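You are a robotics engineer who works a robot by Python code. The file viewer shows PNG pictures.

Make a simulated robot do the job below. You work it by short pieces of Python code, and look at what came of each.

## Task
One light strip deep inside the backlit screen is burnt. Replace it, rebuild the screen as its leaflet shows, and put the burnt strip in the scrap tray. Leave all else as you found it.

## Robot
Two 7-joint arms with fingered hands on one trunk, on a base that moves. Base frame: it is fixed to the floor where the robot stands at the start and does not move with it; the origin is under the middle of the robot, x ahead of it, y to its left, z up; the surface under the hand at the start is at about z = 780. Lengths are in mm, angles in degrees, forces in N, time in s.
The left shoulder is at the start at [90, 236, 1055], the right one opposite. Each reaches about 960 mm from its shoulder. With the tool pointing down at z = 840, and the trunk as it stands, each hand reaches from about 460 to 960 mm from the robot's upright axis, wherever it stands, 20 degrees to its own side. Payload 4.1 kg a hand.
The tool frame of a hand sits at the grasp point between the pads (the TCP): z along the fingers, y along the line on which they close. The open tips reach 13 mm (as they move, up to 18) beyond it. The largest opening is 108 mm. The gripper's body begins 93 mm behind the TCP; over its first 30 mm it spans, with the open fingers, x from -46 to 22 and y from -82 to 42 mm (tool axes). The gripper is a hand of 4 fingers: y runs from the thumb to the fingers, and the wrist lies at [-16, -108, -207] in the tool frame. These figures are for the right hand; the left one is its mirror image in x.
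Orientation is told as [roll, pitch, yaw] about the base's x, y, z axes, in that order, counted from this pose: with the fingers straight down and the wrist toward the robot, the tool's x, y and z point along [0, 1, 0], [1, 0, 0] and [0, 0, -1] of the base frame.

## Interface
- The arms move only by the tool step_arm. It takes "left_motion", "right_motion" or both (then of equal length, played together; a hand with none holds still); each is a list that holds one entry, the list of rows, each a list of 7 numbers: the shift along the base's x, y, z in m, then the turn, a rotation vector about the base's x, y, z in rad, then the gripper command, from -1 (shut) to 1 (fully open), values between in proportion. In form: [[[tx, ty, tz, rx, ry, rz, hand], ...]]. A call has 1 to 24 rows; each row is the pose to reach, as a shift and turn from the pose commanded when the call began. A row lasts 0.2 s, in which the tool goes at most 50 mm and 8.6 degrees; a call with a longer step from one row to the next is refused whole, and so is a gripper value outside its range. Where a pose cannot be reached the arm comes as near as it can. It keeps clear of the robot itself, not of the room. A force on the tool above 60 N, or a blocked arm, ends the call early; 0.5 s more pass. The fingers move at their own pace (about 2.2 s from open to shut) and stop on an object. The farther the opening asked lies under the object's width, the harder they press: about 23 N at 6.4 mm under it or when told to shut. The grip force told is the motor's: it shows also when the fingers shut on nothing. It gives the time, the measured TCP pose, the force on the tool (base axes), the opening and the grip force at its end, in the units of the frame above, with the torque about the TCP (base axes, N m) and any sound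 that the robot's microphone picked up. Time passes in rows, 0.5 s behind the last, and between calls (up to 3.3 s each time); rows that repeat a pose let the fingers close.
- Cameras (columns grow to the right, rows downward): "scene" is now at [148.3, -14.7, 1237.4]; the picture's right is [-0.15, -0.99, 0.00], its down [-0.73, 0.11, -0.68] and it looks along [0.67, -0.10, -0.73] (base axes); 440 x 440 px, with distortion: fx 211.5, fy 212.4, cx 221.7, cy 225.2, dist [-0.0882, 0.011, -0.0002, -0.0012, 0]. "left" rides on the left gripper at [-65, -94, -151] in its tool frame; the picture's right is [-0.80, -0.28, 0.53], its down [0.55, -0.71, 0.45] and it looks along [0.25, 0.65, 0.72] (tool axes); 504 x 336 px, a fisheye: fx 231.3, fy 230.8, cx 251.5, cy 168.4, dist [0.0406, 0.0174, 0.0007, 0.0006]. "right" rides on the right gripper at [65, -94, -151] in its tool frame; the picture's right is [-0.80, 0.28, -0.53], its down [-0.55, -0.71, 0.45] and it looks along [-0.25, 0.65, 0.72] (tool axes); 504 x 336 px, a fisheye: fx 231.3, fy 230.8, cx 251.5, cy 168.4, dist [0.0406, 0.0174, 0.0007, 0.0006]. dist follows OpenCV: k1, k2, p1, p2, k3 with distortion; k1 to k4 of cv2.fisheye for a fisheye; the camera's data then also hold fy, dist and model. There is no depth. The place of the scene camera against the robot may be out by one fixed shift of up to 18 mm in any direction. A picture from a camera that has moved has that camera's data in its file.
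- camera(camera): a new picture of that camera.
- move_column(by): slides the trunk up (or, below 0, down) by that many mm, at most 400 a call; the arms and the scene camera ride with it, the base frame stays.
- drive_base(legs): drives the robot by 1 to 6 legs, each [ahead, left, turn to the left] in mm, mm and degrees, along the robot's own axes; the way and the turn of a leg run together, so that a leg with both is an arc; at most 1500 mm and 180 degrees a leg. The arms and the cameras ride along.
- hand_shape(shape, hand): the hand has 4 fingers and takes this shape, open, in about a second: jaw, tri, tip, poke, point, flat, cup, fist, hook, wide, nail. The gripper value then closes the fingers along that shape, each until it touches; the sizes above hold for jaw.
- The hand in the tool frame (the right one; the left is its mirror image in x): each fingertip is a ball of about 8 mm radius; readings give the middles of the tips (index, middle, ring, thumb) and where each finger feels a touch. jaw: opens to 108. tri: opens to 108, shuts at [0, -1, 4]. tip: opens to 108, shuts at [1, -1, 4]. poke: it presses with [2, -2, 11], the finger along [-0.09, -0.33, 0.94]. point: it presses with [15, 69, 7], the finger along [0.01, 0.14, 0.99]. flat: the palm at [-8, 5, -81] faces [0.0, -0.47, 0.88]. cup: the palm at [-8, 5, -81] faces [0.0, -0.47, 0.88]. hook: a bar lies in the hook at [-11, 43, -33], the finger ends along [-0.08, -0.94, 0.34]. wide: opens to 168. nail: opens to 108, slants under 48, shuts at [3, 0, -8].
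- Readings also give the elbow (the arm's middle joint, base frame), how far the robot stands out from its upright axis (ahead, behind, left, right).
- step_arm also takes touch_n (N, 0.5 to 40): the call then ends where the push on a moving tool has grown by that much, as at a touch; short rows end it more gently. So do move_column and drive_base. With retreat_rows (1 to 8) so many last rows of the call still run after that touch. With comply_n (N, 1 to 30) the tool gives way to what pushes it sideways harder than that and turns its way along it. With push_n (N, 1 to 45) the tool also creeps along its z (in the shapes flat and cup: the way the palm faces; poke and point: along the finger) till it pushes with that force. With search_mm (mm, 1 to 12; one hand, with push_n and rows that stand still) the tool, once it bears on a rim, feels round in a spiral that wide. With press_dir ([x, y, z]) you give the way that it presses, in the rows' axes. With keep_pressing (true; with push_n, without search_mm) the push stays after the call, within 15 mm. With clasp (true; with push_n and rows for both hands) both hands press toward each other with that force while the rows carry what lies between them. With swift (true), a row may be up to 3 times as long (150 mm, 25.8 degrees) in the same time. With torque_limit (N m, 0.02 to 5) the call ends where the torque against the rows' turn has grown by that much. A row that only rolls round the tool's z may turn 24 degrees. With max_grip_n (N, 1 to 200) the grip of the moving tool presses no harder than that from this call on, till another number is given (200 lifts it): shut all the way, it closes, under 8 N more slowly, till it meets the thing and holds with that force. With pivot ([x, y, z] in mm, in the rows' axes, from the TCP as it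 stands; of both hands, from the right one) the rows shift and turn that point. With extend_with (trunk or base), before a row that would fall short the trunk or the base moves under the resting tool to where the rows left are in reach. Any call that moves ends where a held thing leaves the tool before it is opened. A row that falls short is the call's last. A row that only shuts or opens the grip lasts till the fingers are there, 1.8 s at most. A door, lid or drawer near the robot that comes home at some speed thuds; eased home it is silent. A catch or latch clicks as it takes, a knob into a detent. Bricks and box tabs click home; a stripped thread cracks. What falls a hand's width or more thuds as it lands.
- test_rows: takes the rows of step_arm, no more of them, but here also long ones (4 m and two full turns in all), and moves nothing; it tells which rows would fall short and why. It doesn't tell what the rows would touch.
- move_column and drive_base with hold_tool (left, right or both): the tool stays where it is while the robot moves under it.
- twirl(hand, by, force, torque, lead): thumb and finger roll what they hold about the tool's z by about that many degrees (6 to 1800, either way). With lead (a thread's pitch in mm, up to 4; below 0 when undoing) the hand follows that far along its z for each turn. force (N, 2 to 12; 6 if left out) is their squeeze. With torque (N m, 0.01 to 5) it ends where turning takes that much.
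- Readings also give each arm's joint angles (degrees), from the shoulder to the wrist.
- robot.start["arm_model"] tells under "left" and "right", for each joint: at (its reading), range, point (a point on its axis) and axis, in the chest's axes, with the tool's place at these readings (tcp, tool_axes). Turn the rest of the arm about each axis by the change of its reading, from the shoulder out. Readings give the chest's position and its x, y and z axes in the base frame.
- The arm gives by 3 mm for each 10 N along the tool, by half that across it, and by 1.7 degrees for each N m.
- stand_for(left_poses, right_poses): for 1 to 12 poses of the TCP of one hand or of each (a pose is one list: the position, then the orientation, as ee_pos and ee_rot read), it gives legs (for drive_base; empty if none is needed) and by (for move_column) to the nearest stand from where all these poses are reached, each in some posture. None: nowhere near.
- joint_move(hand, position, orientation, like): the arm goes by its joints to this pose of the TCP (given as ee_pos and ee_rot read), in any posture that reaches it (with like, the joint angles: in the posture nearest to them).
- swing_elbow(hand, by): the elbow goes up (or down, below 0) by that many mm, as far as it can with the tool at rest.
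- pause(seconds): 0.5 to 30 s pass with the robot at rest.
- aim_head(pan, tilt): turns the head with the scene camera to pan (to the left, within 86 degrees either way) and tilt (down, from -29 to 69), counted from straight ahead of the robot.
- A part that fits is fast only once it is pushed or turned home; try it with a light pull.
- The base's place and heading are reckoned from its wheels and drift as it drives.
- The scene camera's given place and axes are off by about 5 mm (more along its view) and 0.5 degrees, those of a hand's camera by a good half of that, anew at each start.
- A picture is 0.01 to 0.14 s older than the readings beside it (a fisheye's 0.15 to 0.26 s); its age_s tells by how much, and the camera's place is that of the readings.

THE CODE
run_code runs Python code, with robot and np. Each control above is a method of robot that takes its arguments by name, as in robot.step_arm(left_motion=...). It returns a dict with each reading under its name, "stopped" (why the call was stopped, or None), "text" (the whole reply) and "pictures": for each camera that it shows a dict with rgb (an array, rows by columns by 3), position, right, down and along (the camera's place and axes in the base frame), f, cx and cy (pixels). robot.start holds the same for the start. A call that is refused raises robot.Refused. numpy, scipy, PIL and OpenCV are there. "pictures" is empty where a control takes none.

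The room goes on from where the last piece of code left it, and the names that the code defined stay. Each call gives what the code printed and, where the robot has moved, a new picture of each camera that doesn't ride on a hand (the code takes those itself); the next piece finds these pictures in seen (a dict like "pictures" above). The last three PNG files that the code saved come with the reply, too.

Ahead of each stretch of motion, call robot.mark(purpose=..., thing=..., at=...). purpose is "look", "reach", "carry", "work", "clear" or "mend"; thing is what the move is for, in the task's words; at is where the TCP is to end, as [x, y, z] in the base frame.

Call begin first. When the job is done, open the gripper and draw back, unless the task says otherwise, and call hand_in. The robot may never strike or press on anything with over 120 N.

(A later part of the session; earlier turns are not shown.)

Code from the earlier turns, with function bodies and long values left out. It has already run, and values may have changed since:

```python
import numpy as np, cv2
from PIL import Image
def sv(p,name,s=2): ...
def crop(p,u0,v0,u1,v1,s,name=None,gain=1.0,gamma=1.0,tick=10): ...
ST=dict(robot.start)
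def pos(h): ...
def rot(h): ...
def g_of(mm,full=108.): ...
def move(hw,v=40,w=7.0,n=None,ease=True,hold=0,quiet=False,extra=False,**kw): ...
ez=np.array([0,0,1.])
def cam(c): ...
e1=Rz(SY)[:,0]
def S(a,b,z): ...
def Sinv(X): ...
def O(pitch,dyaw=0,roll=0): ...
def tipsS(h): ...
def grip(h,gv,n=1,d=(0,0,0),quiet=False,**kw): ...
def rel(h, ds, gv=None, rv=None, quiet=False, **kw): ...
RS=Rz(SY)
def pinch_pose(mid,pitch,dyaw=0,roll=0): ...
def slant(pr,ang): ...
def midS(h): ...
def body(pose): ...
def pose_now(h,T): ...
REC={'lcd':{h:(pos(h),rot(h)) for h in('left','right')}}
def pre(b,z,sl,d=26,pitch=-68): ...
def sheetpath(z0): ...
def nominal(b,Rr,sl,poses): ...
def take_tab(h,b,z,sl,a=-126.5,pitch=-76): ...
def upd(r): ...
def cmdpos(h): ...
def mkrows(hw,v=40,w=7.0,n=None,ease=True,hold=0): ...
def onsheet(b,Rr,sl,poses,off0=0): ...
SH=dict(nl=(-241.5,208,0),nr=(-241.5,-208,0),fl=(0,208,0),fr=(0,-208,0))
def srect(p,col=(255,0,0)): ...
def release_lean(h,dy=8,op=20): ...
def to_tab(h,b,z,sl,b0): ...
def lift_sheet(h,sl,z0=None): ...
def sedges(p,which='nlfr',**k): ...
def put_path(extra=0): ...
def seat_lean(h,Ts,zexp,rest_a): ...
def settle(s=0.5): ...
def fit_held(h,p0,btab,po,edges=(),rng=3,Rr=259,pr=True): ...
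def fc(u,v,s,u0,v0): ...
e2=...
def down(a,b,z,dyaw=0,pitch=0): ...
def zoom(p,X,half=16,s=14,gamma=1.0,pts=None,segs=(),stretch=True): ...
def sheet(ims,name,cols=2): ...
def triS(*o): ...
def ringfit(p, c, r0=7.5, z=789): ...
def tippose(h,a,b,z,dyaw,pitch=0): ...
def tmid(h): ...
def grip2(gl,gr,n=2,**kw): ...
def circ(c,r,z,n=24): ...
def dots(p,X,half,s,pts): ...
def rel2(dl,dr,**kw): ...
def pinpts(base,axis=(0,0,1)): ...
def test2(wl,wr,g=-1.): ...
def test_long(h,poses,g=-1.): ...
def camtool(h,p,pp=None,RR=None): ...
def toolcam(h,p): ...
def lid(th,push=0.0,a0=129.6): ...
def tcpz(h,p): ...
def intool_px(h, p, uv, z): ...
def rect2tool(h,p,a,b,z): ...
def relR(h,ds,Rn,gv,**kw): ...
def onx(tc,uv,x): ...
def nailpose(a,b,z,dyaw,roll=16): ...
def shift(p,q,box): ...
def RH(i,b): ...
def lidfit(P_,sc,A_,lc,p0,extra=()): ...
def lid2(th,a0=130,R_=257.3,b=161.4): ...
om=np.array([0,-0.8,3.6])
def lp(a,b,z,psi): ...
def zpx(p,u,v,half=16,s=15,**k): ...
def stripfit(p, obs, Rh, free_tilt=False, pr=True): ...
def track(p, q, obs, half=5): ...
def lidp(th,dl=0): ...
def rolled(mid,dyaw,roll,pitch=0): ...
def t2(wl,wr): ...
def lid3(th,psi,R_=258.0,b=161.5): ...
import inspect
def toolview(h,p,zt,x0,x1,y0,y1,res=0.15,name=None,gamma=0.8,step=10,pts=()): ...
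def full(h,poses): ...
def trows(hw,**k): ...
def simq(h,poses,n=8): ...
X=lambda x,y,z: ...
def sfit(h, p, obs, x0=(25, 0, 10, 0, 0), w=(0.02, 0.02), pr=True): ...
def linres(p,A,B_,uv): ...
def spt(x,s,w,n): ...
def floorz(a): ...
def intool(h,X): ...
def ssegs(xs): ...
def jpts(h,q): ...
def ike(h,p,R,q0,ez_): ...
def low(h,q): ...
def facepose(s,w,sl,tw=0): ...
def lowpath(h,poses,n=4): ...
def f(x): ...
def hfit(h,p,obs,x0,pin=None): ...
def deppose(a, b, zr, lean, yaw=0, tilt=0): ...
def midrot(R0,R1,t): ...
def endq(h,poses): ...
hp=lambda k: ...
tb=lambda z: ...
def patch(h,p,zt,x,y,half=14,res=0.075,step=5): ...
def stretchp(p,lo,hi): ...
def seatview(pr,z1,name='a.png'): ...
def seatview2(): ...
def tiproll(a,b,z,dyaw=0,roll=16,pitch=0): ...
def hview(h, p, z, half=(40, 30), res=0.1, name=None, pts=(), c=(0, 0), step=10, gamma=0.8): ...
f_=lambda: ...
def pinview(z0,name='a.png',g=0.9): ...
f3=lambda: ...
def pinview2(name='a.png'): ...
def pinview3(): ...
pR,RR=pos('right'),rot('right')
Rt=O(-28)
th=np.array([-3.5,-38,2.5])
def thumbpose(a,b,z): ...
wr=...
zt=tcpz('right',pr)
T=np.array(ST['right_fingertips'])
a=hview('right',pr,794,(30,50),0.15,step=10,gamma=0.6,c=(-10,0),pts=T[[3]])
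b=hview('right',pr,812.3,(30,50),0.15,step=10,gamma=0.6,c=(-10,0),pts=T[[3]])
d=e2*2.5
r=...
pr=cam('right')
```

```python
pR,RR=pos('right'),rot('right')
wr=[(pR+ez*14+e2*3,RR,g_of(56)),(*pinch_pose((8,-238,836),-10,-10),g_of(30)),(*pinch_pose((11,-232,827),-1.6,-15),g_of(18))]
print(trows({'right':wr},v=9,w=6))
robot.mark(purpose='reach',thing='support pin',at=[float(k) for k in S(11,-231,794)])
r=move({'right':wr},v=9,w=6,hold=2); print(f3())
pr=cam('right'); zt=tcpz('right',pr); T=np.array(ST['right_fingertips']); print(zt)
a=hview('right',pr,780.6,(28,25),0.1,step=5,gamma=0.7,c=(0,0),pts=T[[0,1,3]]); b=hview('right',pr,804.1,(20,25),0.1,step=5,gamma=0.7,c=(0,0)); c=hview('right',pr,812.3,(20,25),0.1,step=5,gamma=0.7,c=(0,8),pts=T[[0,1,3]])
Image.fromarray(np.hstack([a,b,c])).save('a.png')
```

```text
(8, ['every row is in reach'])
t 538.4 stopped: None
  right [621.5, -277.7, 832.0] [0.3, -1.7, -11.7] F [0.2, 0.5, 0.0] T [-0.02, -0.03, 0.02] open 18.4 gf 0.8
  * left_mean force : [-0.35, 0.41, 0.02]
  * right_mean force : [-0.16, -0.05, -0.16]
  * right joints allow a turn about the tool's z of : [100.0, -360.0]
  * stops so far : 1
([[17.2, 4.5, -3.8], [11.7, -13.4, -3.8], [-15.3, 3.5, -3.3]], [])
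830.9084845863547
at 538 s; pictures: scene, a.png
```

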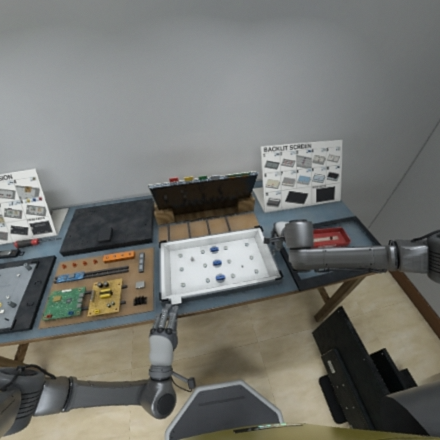

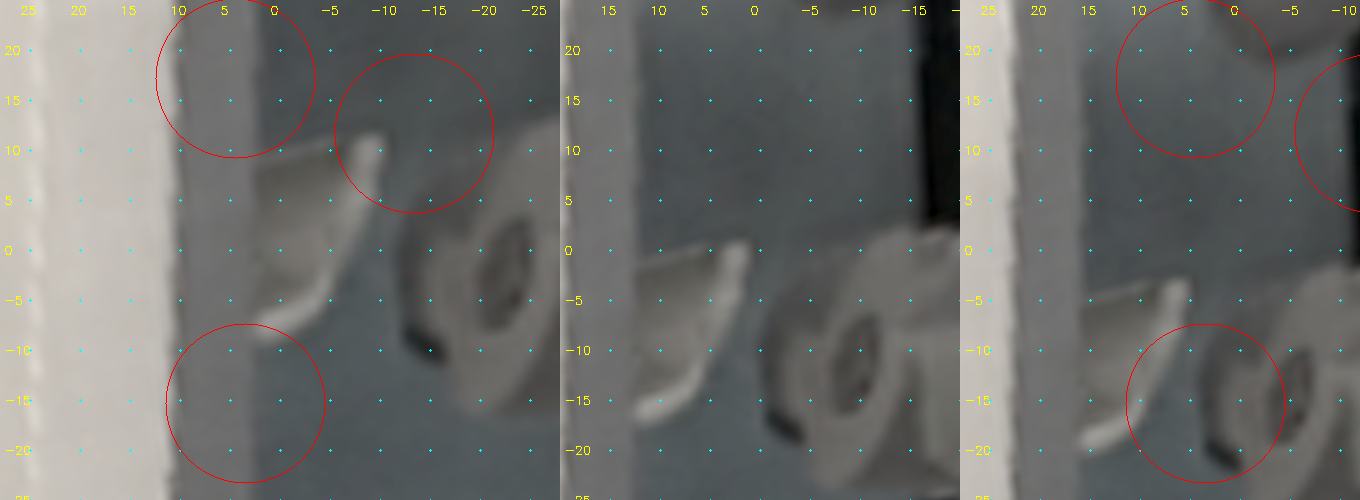

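```python
d=-e1*1.6+e2*2.0
ds=[d*.6-ez*5,d-ez*12,d-ez*19,d-ez*25,d-ez*30,d-ez*33,d-ez*35.3,d-ez*37,d-ez*38,d-ez*38]
r=rel('right',ds,touch_n=3.5); print(f3())
pr=cam('right'); zt=tcpz('right',pr); T=np.array(ST['right_fingertips']); print(zt)
a=toolview('right',pr,12.5,-20,25,-22,26,0.08,step=5,gamma=0.6,pts=[(t[0],t[1],8) for t in T[[0,1,3]]]); b=toolview('right',pr,-11,-20,25,-22,26,0.08,step=5,gamma=0.6)
Image.fromarray(np.hstack([a,b])).save('a.png')
```

```text
t 541.0 stopped: stopped in row 10 (right hand): the force on the tool changed by as much as was asked; the commanded pose now lies on the row's line, as far along as the tool got
  right [620.0, -278.3, 793.9] [0.3, -1.7, -11.7] F [0.3, -0.6, 0.1] T [0.0, 0.02, -0.01] open 17.3 gf 0.0
  * right_touch : [None, None, None, [8.9, -30.7, -21.5]]
  * right joints allow a turn about the tool's z of : [110.0, -360.0]
  * stops so far : 1
  * stopped in row 10 (right hand) : the force on the tool changed by as much as was asked; the commanded pose now lies on the row's line, as far along as the tool got
[[  28.7 -226.6  790.6]
 [  25.1 -245.7  788.8]
 [  -4.9 -256.2  854.1]
 [  -6.3 -227.2  790.3]]
([[17.9, 5.4, -3.3], [14.4, -13.7, -5.1], [-17.0, 4.8, -3.6]], [None, None, None, [-27.9, 16.7, 20.6]])
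794.0584845863547
at 541 s; pictures: scene, a.png
```

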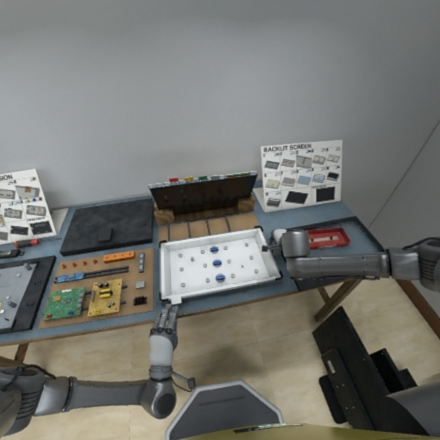

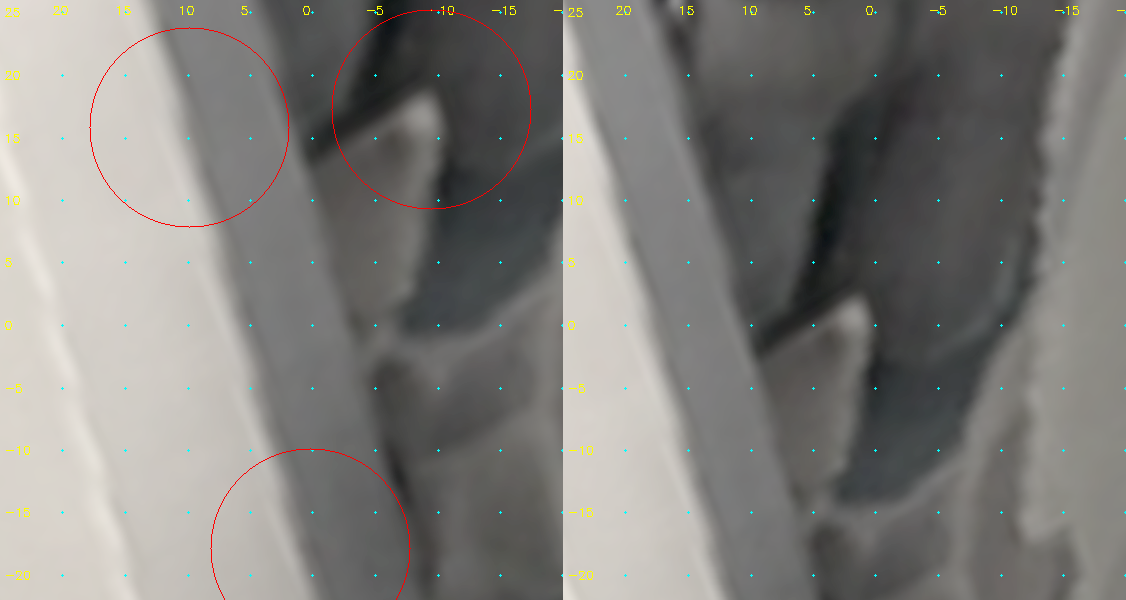

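```python
d=e2*1.7+e1*0.3+ez*0.2; rv=np.array([0,0,np.radians(5)])
r=rel('right',[d*0,d*.5,d,d,d],rv=[rv*.6,rv,rv,rv,rv],gv=[g_of(14)]*5,pivot=[float(k) for k in rot('right')@np.array([3.5,1,0])]); print(f3())
pr=cam('right'); zt=tcpz('right',pr); T=np.array(ST['right_fingertips']); print(zt)
a=toolview('right',pr,12.5,-20,25,-22,26,0.08,step=5,gamma=0.6,pts=[(t[0],t[1],8) for t in T[[0,1,3]]]); b=toolview('right',pr,-11,-20,25,-22,26,0.08,step=5,gamma=0.6)
Image.fromarray(np.hstack([a,b])).save('a.png')
```

```text
t 542.5 stopped: None
  right [619.8, -275.0, 792.6] [0.0, -1.4, -7.1] F [-0.6, -0.6, -0.2] T [-0.01, -0.04, 0.0] open 9.7 gf 0.5
  * left_mean force : [-0.1, -0.06, 0.14]
  * right_mean force : [0.09, -0.19, 0.06]
  * right_touch : [[19.3, 23.6, -13.7], None, None, None]
  * right joints allow a turn about the tool's z of : [120.0, -360.0]
  * stops so far : 1
[[  25.7 -220.7  788.6]
 [  21.3 -239.3  789.6]
 [  -2.2 -253.7  857.2]
 [  -1.7 -226.7  788.9]]
([[14.9, 8.0, -4.0], [10.5, -10.6, -3.0], [-12.5, 2.0, -3.7]], [[26.4, 14.7, 14.3], None, None, None])
793.8708498946953
at 542 s; pictures: scene, a.png
```

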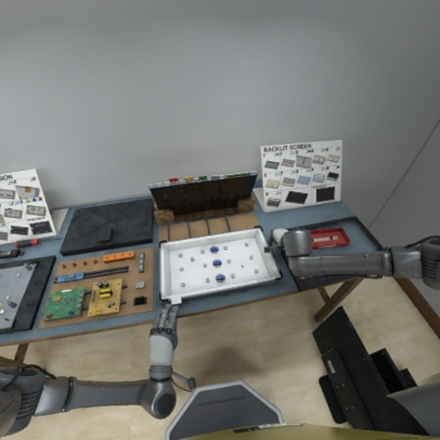

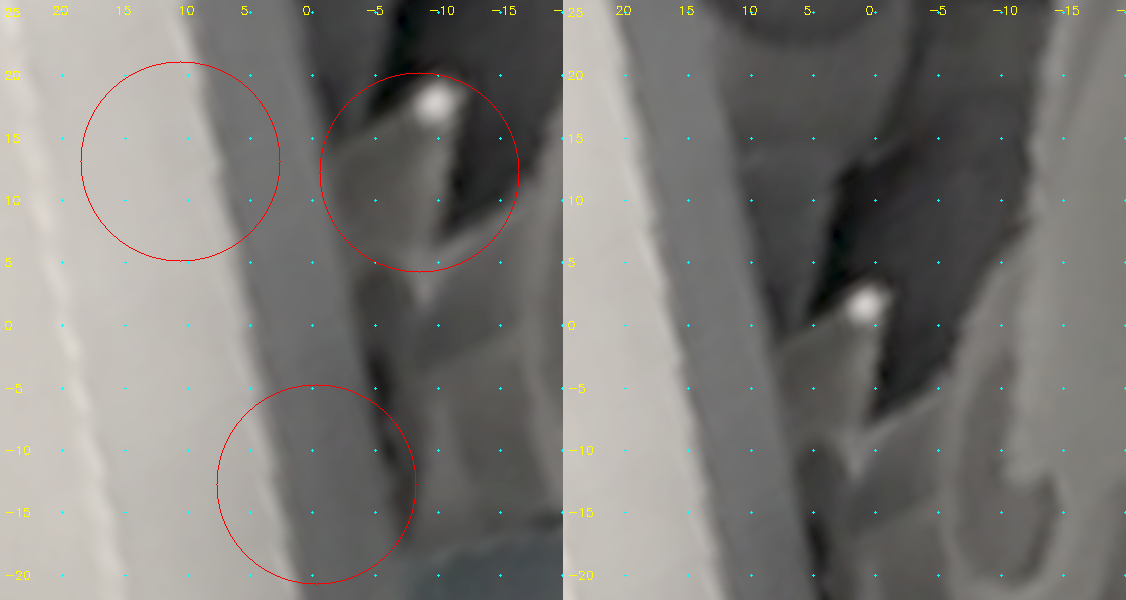

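```python
r=rel('right',[ez*0.1]*3,gv=[g_of(1)]*3,max_grip_n=3); print(f3()); pa=cam('right')
robot.mark(purpose='carry',thing='support pin',at=[float(k) for k in S(-24.4,-92.5,805)])
if r['stopped'] is None:
    r=rel('right',[ez*1.2-e2*0.8,ez*3-e2*2,ez*3-e2*2,ez*3-e2*2]); print(f3())
pr=cam('right'); T=np.array(ST['right_fingertips'])
Image.fromarray(np.hstack([toolview('right',p,-11,-20,25,-22,26,0.08,step=5,gamma=0.6) for p in (pa,pr)])).save('a.png')
```

```text
t 544.0 stopped: None
  right [619.9, -275.1, 792.8] [0.0, -1.4, -7.1] F [-0.9, -1.5, 0.3] T [-0.02, 0.03, -0.04] open 2.1 gf 3.4
  * left_mean force : [0.38, -0.34, -0.2]
  * right_mean force : [0.35, -1.03, 0.7]
  * right_touch : [[5.9, 7.2, 4.1], [-2.7, 4.7, 3.6], None, [2.0, -2.6, 3.7]]
  * right joints allow a turn about the tool's z of : [120.0, -360.0]
  * stops so far : 1
[[  24.2 -220.9  788.5]
 [  15.7 -238.5  788.5]
 [  -2.9 -254.1  856. ]
 [   1.9 -226.2  789.6]]
([[13.4, 7.9, -4.3], [4.8, -9.7, -4.3], [-8.9, 2.6, -3.2]], [[8.3, 4.5, -3.9], [4.2, -3.5, -3.5], None, [-2.1, 2.4, -3.8]])
t 544.9 stopped: None
  right [618.9, -277.6, 797.5] [0.0, -1.4, -7.1] F [-0.1, 0.9, -0.4] T [-0.03, 0.0, 0.03] open 1.7 gf 3.0
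  * left_mean force : [0.15, 0.27, -0.12]
  * right_mean force : [-0.2, 0.27, 0.38]
  * right_touch : [[5.9, 7.5, 3.8], [-2.5, 4.9, 4.4], None, [2.9, -3.4, 3.7]]
  * right joints allow a turn about the tool's z of : [120.0, -360.0]
  * stops so far : 1
[[  23.1 -223.3  793.2]
 [  14.5 -241.   793.2]
 [  -3.5 -256.1  863.5]
 [   0.8 -228.7  794.3]]
([[13.4, 7.9, -4.3], [4.8, -9.7, -4.3], [-8.9, 2.6, -3.2]], [[8.5, 4.4, -3.6], [4.5, -3.4, -4.3], None, [-2.7, 3.5, -3.8]])
at 545 s; pictures: scene, a.png
```

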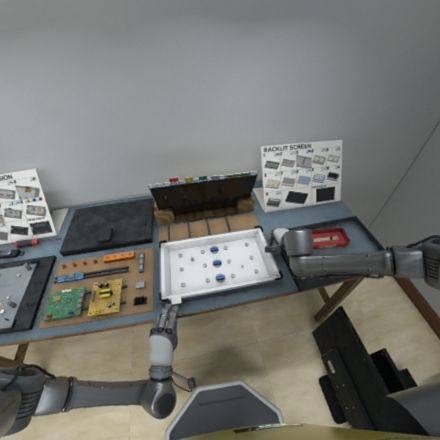

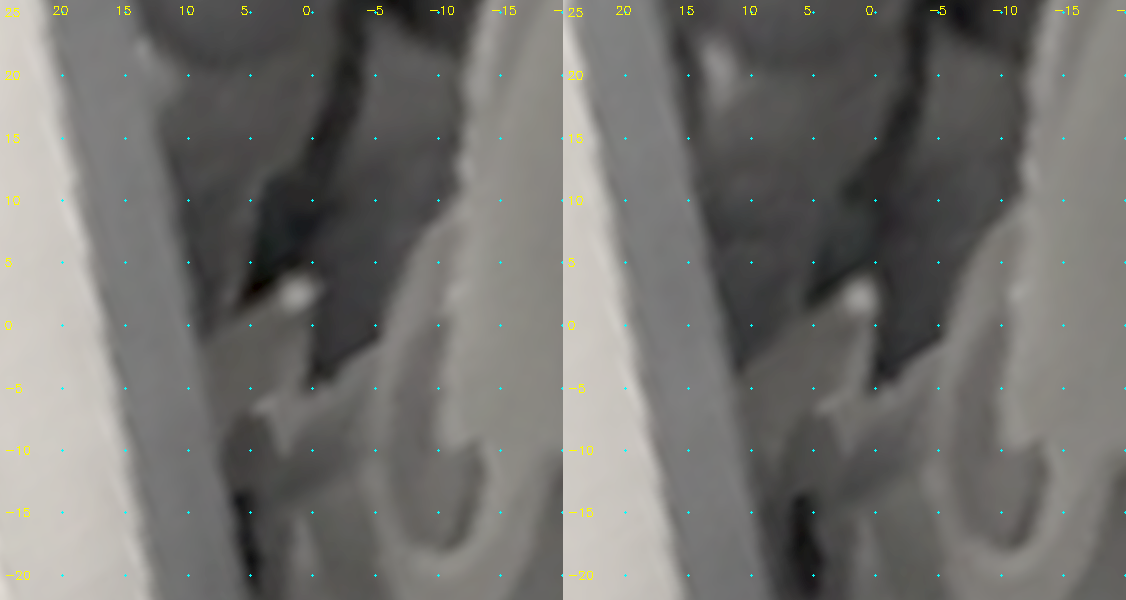

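```python
pR,RR=pos('right'),rot('right')
wr=[(pR+ez*16-e2*2,RR),(pR+ez*40-e2*2,RR),(S(-3,-190,843),RR),(S(-24,-108,832),RR),(S(-27,-93.5,818),RR)]
r=move({'right':wr},v=[9,16,26,30,14],w=7,hold=2); print(f3())
pr=cam('right'); zt=tcpz('right',pr); print(zt,Sinv(pos('right')))
ims=[hview('right',pr,790,(13,13),0.07,step=5,gamma=1.3,c=c) for c in ((35,46),(-30,46),(-30,-44),(35,-44))]
q=stretchp(pr,*np.percentile(pr['rgb'][205:240,215:245],(2,99)))
ims2=[hview('right',q,790,(13,13),0.07,step=5,gamma=0.8,c=(2,1)),hview('right',q,zt-12.5,(13,13),0.07,step=5,gamma=0.7,c=(2,2)),hview('right',pr,zt+11,(13,13),0.07,step=5,gamma=0.9,c=(2,0)),hview('right',pr,796.5,(13,13),0.07,step=5,gamma=0.7,c=(2,1))]
Image.fromarray(np.vstack([np.hstack(ims),np.hstack(ims2)])).save('a.png')
```

```text
t 548.7 stopped: None
  right [573.9, -141.8, 815.4] [0.2, -1.5, -6.5] F [-0.8, -0.2, -0.2] T [0.01, -0.02, 0.01] open 2.9 gf 2.9
  * left_mean force : [-0.02, -0.01, -0.07]
  * right_mean force : [0.15, -0.12, 0.1]
  * right_touch : [[6.2, 7.2, 3.7], [-3.3, 5.0, 3.2], None, [1.0, -3.0, 3.2]]
  * right joints allow a turn about the tool's z of : [60.0, -360.0]
  * stops so far : 1
([[12.4, 7.5, -4.8], [4.9, -9.7, -4.4], [-8.9, 2.5, -3.2]], [[8.3, 4.9, -3.5], [4.4, -4.1, -3.1], None, [-2.7, 1.5, -3.3]])
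815.743241053206 [-27.12 -92.99 815.4 ]
at 549 s; pictures: scene, a.png
```

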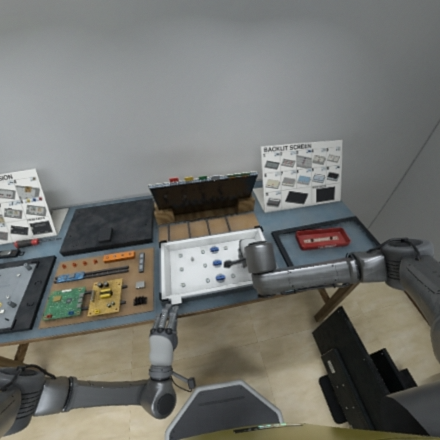

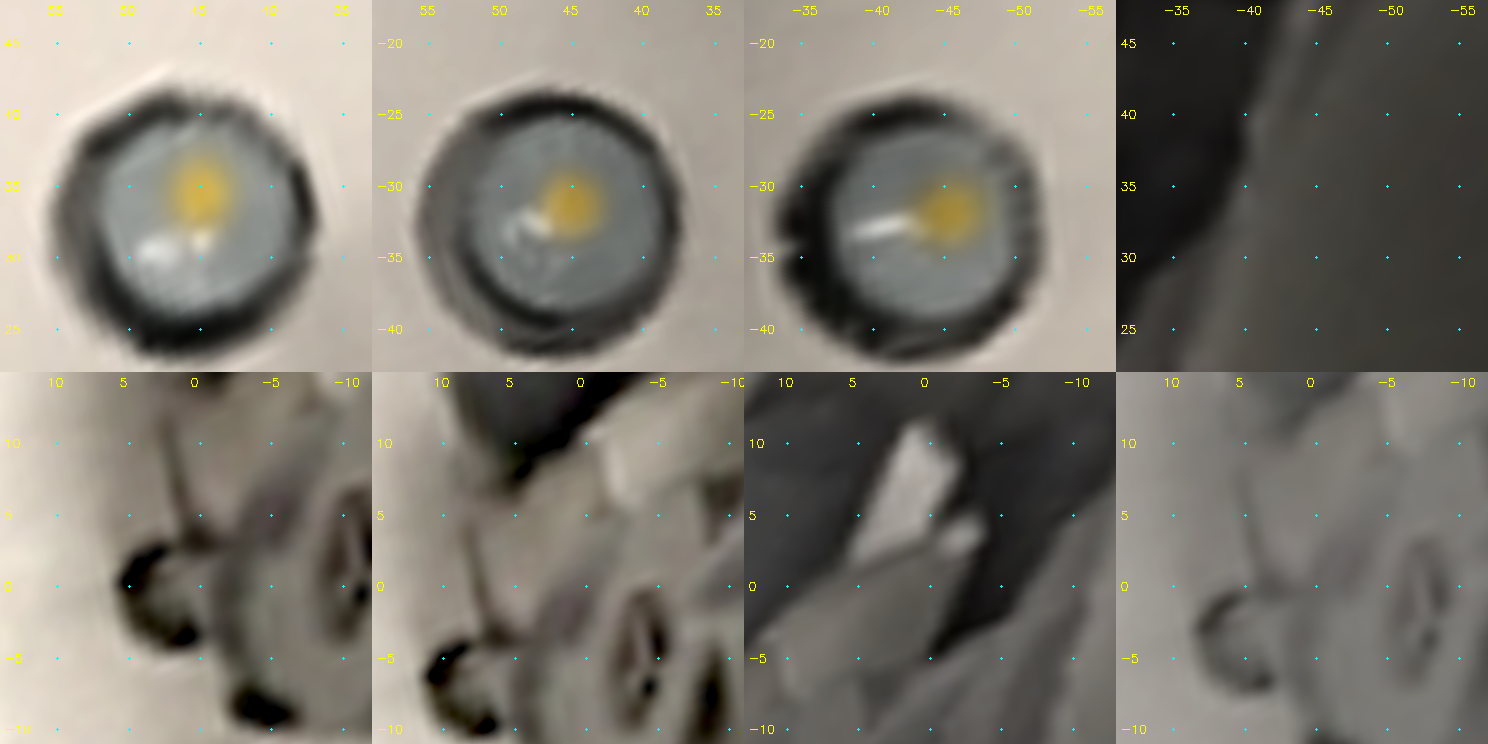

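```python
d=-e1*2.3+e2*0.4
ds=[d*.6-ez*2,d-ez*4.5,d-ez*7,d-ez*9,d-ez*10.5,d-ez*11.8,d-ez*12.3,d-ez*12.3,d-ez*12.3]
r=rel('right',ds,touch_n=2.5); print(f3())
pr=cam('right'); zt=tcpz('right',pr); print(zt)
def pinview3():
    q=stretchp(pr,*np.percentile(pr['rgb'][205:240,222:255],(2,99)))
    ims=[hview('right',pr,790,(13,13),0.07,step=5,gamma=1.3,c=c) for c in ((-30,46),(-30,-44))]
    ims+=[hview('right',q,zt-12.5,(13,13),0.07,step=5,gamma=0.7,c=(2,2)),hview('right',pr,zt+11,(13,13),0.07,step=5,gamma=0.9,c=(2,0))]
    Image.fromarray(np.hstack(ims)).save('a.png')
pinview3()
```

```text
t 551.0 stopped: None
  right [571.6, -141.4, 804.3] [0.2, -1.5, -6.5] F [0.1, -0.1, -0.1] T [-0.01, 0.01, 0.0] open 1.6 gf 2.6
  * left_mean force : [0.27, 0.0, -0.21]
  * right_mean force : [0.02, 0.41, 0.18]
  * right_touch : [[6.3, 7.1, 4.6], [-4.3, 4.9, 4.7], None, [1.1, -4.0, 3.8]]
  * right joints allow a turn about the tool's z of : [90.0, -360.0]
  * stops so far : 1
[[ -17.   -85.   799.5]
 [ -24.5 -102.1  799.9]
 [ -42.5 -117.7  870.2]
 [ -38.7  -89.7  799.5]]
([[12.4, 7.5, -4.8], [4.9, -9.7, -4.4], [-9.3, 2.8, -4.8]], [[8.2, 5.0, -4.4], [4.2, -5.1, -4.6], None, [-3.6, 1.8, -3.9]])
804.6432410532061
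at 551 s; pictures: scene, a.png
```

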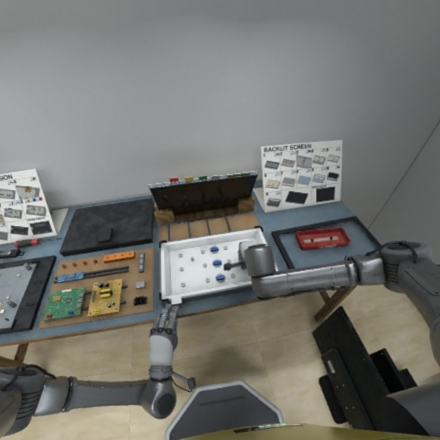

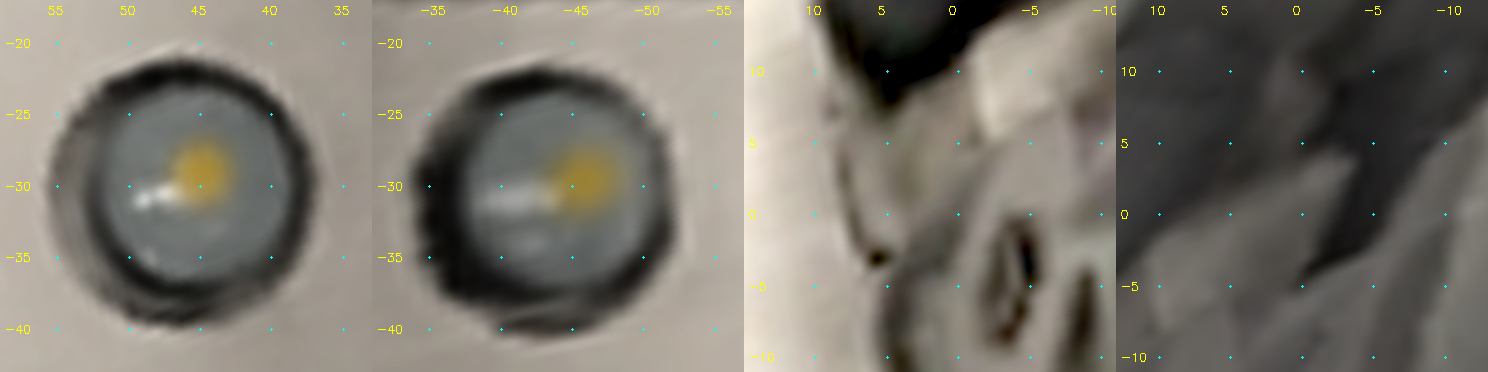

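```python
robot.mark(purpose='work',thing='support pin (press home)',at=[float(k) for k in pos('right')-ez*3])
r=rel('right',[-ez*k for k in (0.5,1.5,2.7,3.8,3.8,3.8)],gv=[-1]*6,max_grip_n=10); print(f3())
pr=cam('right'); zt=tcpz('right',pr); print(zt); pinview3()
```

```text
t 552.7 stopped: None
  right [571.3, -141.5, 803.6] [0.2, -1.5, -6.5] F [-1.8, 1.9, 2.6] T [0.07, -0.01, 0.01] open 3.3 gf 9.9
  * left_mean force : [0.13, 0.28, 0.14]
  * right_mean force : [-1.2, 1.92, 2.86]
  * right_touch : [[6.1, 9.5, 5.8], [-4.4, 5.2, 2.6], None, [2.1, -4.0, 5.1]]
  * right joints allow a turn about the tool's z of : [90.0, -360.0]
  * heard : snap
  * stops so far : 1
[[ -17.6  -84.4  800.1]
 [ -27.3 -103.   802. ]
 [ -40.3 -118.1  874.5]
 [ -37.   -90.1  800.9]]
([[12.1, 8.2, -3.5], [2.4, -10.5, -1.6], [-7.3, 2.4, -2.7]], [[10.6, 4.4, -5.5], [4.4, -5.2, -2.5], None, [-3.4, 2.8, -5.2]])
803.2432410532061
at 553 s; pictures: scene, a.png
```

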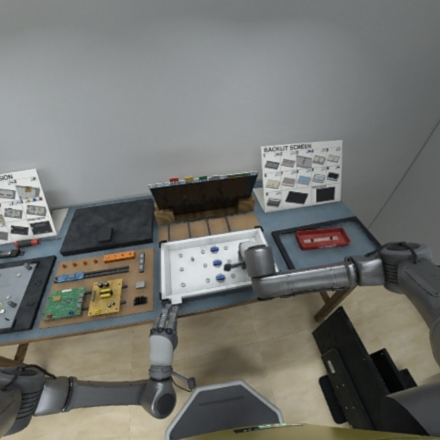

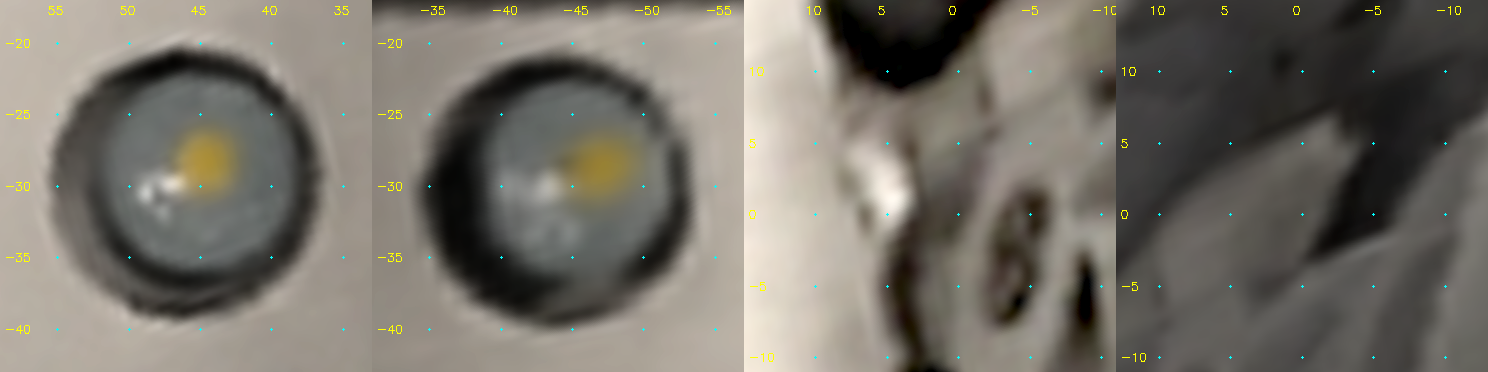

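```python
robot.mark(purpose='work',thing='support pin (light pull)',at=[float(k) for k in pos('right')+ez*2])
r=rel('right',[ez*k for k in (1.6,2.8,2.8,2.8)]); print(f3())
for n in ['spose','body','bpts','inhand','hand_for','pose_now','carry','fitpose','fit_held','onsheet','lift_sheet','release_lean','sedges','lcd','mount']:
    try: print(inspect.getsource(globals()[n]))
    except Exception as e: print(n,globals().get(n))
print(SH)
for k,v in REC.items():
    try: print(k,Sinv(v[0]+v[1]@om).round(1),(RS.T@v[1]).T.round(2).tolist(), [x for x in v[2:]])
    except Exception as e: print(k,v)
```

```text
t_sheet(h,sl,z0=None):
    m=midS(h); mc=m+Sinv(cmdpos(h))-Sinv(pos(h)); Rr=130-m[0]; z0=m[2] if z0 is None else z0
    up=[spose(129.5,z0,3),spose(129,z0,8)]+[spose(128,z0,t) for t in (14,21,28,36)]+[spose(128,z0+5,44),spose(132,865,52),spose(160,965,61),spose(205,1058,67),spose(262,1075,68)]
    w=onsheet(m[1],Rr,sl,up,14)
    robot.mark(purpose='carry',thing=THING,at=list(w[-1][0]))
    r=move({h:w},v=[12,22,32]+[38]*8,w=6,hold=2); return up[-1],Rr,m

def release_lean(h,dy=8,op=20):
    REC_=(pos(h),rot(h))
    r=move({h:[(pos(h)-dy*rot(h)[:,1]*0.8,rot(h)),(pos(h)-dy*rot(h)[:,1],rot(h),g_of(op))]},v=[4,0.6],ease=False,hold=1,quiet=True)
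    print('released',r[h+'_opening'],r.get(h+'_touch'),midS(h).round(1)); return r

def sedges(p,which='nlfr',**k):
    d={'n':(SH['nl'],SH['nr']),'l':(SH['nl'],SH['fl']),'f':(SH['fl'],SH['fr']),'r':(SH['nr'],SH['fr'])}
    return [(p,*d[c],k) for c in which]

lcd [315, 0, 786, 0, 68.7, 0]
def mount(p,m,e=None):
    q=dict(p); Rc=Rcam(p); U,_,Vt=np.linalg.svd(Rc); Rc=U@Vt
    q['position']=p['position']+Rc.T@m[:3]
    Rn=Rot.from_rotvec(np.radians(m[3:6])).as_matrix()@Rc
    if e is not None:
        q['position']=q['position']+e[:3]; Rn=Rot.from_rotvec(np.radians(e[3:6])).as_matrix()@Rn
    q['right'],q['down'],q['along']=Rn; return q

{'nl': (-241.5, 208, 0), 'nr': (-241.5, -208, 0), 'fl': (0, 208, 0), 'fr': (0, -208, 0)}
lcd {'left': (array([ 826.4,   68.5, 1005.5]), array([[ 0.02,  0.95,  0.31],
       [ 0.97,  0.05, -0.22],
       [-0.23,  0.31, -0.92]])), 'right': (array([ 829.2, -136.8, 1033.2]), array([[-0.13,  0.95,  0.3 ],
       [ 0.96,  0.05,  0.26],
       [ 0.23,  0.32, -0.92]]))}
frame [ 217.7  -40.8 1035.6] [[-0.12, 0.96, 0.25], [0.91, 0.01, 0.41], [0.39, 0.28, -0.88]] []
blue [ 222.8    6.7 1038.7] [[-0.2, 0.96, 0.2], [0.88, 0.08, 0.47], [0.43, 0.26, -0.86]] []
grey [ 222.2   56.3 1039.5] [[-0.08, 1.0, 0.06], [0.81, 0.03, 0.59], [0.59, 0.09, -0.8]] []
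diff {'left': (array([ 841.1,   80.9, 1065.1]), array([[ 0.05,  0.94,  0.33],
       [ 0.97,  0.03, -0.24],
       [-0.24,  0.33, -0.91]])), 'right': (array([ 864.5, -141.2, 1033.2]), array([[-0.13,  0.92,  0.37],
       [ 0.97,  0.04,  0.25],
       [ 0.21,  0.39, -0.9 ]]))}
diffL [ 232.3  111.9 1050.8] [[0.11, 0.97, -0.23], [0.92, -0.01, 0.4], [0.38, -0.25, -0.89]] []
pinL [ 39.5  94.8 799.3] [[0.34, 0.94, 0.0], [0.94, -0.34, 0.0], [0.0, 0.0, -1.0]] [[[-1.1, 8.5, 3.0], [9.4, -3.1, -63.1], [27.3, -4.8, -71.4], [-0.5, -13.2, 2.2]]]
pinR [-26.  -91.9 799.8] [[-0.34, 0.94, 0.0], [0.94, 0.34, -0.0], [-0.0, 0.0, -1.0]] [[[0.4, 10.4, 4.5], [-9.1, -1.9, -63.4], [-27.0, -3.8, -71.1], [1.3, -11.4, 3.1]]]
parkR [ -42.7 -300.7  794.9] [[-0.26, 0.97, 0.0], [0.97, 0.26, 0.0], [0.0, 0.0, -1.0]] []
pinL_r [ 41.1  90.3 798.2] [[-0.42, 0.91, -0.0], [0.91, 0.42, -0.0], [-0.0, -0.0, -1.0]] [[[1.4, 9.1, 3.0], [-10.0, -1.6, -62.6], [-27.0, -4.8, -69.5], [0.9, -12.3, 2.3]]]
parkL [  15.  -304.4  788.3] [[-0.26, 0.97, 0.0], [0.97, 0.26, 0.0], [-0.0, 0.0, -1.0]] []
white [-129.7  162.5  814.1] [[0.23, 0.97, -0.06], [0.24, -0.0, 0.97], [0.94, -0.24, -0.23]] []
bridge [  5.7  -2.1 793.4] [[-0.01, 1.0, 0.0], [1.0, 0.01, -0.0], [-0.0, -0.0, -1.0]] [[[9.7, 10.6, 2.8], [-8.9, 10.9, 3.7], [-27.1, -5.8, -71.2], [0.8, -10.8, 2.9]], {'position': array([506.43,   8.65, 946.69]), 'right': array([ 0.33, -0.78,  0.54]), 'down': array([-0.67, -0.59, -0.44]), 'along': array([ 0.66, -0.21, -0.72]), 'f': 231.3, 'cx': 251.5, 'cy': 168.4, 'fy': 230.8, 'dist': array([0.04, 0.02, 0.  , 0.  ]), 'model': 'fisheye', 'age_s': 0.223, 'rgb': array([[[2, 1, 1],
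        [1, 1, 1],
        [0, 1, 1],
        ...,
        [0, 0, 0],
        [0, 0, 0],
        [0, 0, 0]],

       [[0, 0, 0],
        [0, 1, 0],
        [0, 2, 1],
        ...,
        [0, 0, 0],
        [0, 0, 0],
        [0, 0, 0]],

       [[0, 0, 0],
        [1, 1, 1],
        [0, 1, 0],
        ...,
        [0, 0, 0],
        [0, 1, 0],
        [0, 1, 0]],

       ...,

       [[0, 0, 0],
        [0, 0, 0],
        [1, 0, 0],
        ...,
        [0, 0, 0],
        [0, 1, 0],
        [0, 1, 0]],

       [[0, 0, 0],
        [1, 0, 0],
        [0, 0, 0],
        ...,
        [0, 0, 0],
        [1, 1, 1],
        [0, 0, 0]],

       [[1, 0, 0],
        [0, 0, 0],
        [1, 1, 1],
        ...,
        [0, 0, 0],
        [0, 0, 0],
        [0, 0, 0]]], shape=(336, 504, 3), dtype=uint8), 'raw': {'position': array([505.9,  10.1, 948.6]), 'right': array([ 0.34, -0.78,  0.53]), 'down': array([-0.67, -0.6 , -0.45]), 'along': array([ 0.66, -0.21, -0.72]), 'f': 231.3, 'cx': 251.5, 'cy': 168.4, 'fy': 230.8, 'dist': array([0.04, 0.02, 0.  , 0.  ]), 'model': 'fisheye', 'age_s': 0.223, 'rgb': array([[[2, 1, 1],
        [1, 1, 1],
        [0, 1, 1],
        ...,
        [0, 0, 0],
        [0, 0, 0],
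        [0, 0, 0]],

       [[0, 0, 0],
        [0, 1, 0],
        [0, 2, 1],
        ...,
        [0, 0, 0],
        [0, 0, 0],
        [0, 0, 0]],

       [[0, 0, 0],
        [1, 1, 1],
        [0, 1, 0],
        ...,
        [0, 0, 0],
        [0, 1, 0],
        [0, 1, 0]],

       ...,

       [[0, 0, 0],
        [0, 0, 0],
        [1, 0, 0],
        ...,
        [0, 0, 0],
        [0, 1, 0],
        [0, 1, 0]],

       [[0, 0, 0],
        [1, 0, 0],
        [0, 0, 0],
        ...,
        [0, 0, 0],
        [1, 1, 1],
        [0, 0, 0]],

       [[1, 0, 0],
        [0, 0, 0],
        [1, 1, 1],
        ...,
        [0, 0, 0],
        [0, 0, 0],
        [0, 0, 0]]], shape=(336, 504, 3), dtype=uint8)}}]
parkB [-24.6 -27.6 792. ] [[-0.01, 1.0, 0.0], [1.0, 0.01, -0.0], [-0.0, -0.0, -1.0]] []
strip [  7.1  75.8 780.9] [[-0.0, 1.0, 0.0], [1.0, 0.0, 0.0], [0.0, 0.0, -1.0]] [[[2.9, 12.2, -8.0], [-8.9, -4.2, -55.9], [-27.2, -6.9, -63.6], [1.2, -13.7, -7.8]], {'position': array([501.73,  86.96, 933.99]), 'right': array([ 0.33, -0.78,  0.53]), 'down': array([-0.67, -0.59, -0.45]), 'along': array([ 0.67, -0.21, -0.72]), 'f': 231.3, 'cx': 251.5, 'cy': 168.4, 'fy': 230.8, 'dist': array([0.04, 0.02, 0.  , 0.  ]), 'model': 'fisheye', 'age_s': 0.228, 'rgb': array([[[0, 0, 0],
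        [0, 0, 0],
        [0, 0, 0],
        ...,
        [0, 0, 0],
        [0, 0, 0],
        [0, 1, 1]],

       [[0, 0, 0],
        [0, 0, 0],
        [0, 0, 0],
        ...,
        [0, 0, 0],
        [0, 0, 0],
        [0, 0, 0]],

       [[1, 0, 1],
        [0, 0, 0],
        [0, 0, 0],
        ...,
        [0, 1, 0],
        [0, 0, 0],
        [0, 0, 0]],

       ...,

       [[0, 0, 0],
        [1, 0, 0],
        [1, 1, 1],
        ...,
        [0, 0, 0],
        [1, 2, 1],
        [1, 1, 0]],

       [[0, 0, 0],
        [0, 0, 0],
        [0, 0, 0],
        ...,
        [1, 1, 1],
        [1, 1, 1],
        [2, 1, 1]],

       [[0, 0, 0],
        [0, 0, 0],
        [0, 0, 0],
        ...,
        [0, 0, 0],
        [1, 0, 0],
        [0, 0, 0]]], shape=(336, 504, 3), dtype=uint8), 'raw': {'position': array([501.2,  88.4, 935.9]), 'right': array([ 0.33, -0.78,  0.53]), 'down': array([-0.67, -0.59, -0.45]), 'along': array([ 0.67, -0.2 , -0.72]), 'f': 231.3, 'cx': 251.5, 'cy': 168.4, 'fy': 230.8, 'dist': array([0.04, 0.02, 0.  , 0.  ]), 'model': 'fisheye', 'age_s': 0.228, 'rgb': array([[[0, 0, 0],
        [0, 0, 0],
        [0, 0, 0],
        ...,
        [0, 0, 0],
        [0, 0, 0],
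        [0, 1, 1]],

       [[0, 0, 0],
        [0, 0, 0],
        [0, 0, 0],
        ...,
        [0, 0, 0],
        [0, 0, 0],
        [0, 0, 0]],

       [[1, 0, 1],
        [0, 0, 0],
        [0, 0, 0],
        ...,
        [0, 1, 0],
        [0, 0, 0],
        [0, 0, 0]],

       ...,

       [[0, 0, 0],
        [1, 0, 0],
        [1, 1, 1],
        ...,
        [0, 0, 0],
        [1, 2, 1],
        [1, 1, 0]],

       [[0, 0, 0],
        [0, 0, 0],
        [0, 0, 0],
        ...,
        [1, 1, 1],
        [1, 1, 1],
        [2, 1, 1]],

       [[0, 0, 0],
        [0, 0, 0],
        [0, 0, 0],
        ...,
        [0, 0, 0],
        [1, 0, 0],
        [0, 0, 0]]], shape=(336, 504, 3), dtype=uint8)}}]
at 554 s; pictures: scene
```

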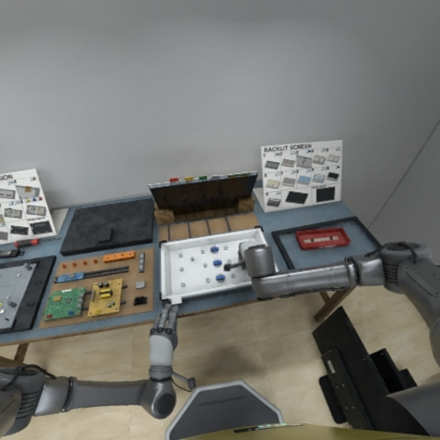

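```python
print(ST['right_mean force'],ST['right_ee_pos'],f3(),[k for k in r['text'].split('\n') if 'heard' in k])
for k in ('lcd','diff'):
    for h,v in REC[k].items(): print(k,h,Sinv(v[0]+v[1]@om).round(1),(RS.T@v[1]).T.round(2).tolist())
```

```text
[-1.73, 3.15, -1.79] [571.1, -141.4, 803.9] ([[12.9, 7.5, -4.8], [3.9, -10.9, -2.3], [-7.4, 2.7, -3.8]], [[9.0, 4.1, -3.7], [4.3, -3.8, -1.5], None, [-1.5, 2.5, -3.7]]) []
lcd left [ 237.8  101.  1001.9] [[0.08, 0.97, -0.23], [0.95, -0.0, 0.31], [0.3, -0.24, -0.92]]
lcd right [ 228.4 -102.3 1029.6] [[-0.07, 0.97, 0.23], [0.95, -0.01, 0.32], [0.31, 0.25, -0.92]]
diff left [ 253.3  112.4 1061.5] [[0.11, 0.96, -0.24], [0.94, -0.02, 0.33], [0.31, -0.26, -0.91]]
diff right [ 263.7 -108.9 1029.7] [[-0.07, 0.97, 0.21], [0.92, -0.02, 0.39], [0.38, 0.22, -0.9]]
at 554 s; pictures: none, as the robot has not moved
```

```python
robot.mark(purpose='clear',thing='support pin',at=[float(k) for k in pos('right')+ez*30])
r=grip('right',g_of(18),n=1,d=(0,0,-0.4),quiet=True)
pR,RR=pos('right'),rot('right'); pL,RL=pos('left'),rot('left')
def tabpose(a,b,z,th,sl): return slant(pinch_pose((a,b,z),-90+th),sl)
def updir(th): t=np.radians(th); return np.array([-np.cos(t),0,np.sin(t)])
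m=np.array([227,112,1047])+updir(72)*38
wr=[(pR+ez*30,RR,g_of(18)),(*tabpose(20,-105,960,84,5),g_of(18)),(*tabpose(150,-110,1090,78,12),g_of(20)),(*tabpose(225,-110,1100,76,14),g_of(20))]
wl=[(pL+ez*30-e1*3,RL,g_of(16)),(*tabpose(-90,150,980,42,-14),g_of(18)),(*tabpose(110,122,1085,66,-14),g_of(20)),(*tabpose(*m,72,-14),g_of(20))]
print(trows({'left':wl,'right':wr},v=[16,45,45,32],w=7))
robot.mark(purpose='reach',thing='diffuser (red tab)',at=[float(k) for k in S(227,112,1050)])
r=move({'left':wl,'right':wr},v=[16,45,45,32],w=7,hold=2)
pl=cam('left'); pr=cam('right'); ps=cam('scene'); sv(pl,'l.png',2); sv(pr,'r.png',2); crop(ps,130,150,300,320,6,'s.png',gamma=0.9); print(midS('left'),midS('right'))
```

```text
(16, ['every row is in reach'])
t 560.2 stopped: None
  left [801.9, 75.8, 1086.2] [-14.0, -18.0, 3.5] F [-0.1, -0.1, -0.2] T [-0.01, 0.0, 0.03] open 18.9 gf 0.0
  right [826.9, -145.6, 1104.9] [14.1, -14.0, 3.3] F [0.0, 0.1, 0.0] T [0.01, 0.02, 0.02] open 17.8 gf 0.0
  * left_mean force : [-0.01, -0.05, -0.13]
  * right_mean force : [-0.1, 0.0, 0.13]
  * left joints allow a turn about the tool's z of : [120.0, -130.0]
  * right joints allow a turn about the tool's z of : [120.0, -30.0]
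  * stops so far : 1
[ 214.3   110.01 1083.14] [ 225.59 -111.42 1100.57]
at 560 s; pictures: scene, l.png, r.png, s.png
```

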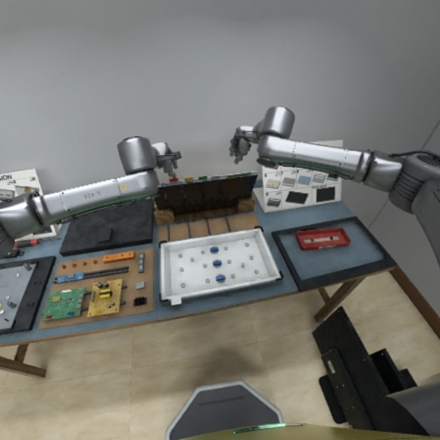

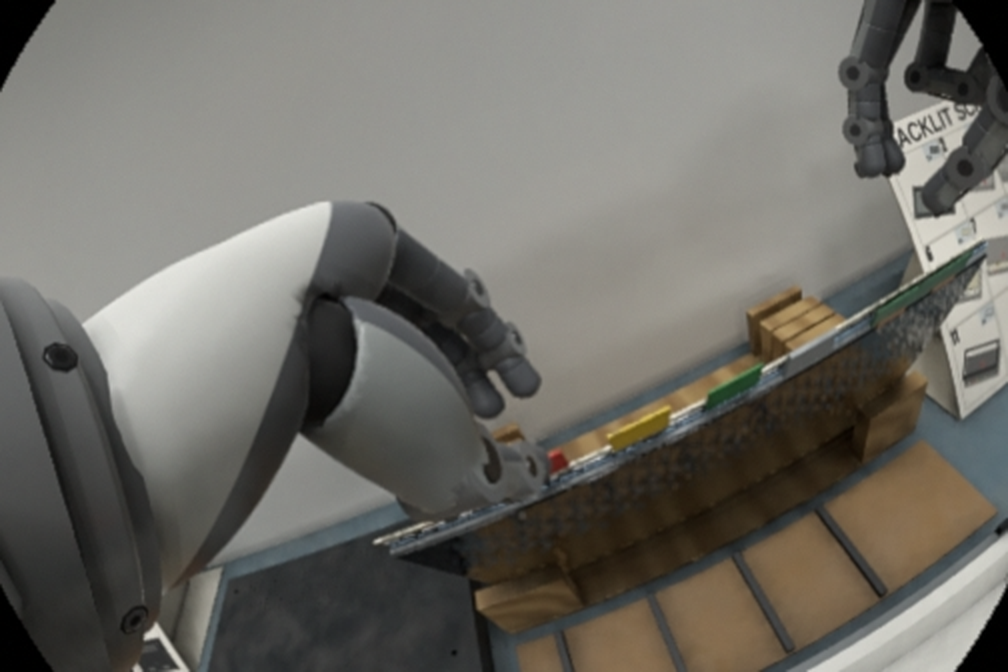

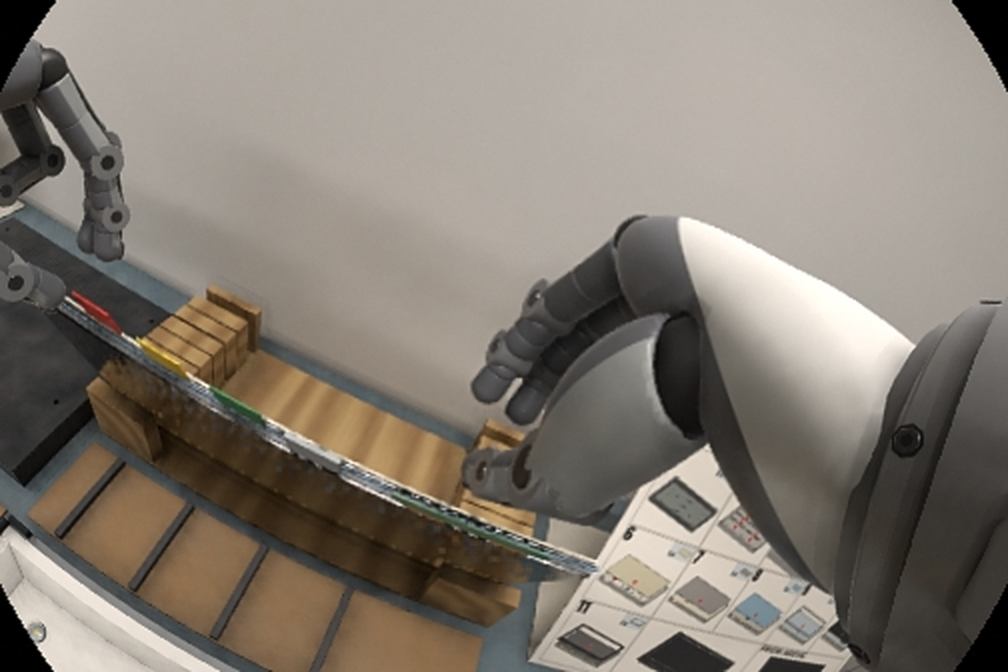

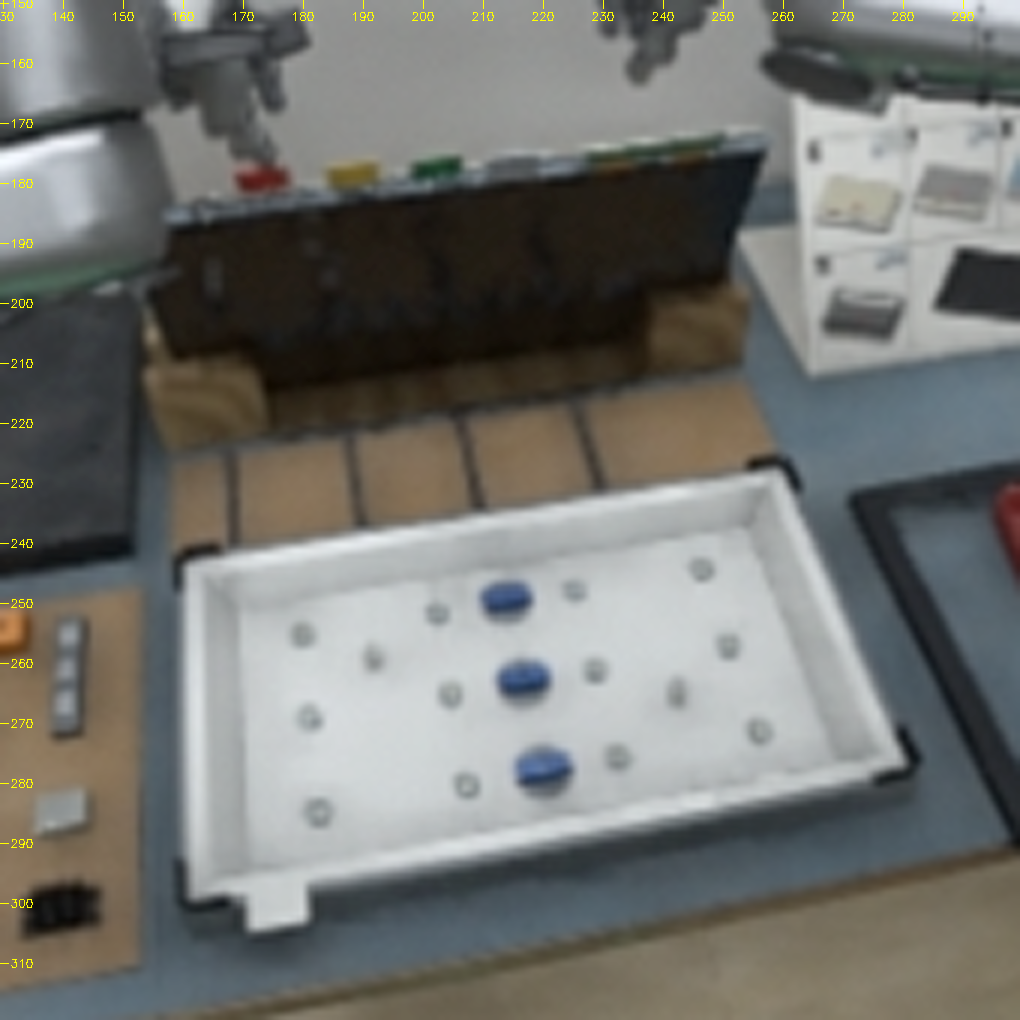

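```python
import inspect
from PIL import Image
pl=cam('left'); pr=cam('right'); ps=cam('scene')
for n_,p in (('l',pl),('r',pr),('s',ps)):
    im=Image.fromarray(p['rgb']); im.resize((im.width*2,im.height*2),Image.BICUBIC).save(f'/tmp/cur_{n_}.png'); im.resize((im.width*2,im.height*2),Image.BICUBIC).save(f'cur_{n_}.png')
```

```text
at 560 s; pictures: cur_r.png, cur_s.png, cur_s.png
```

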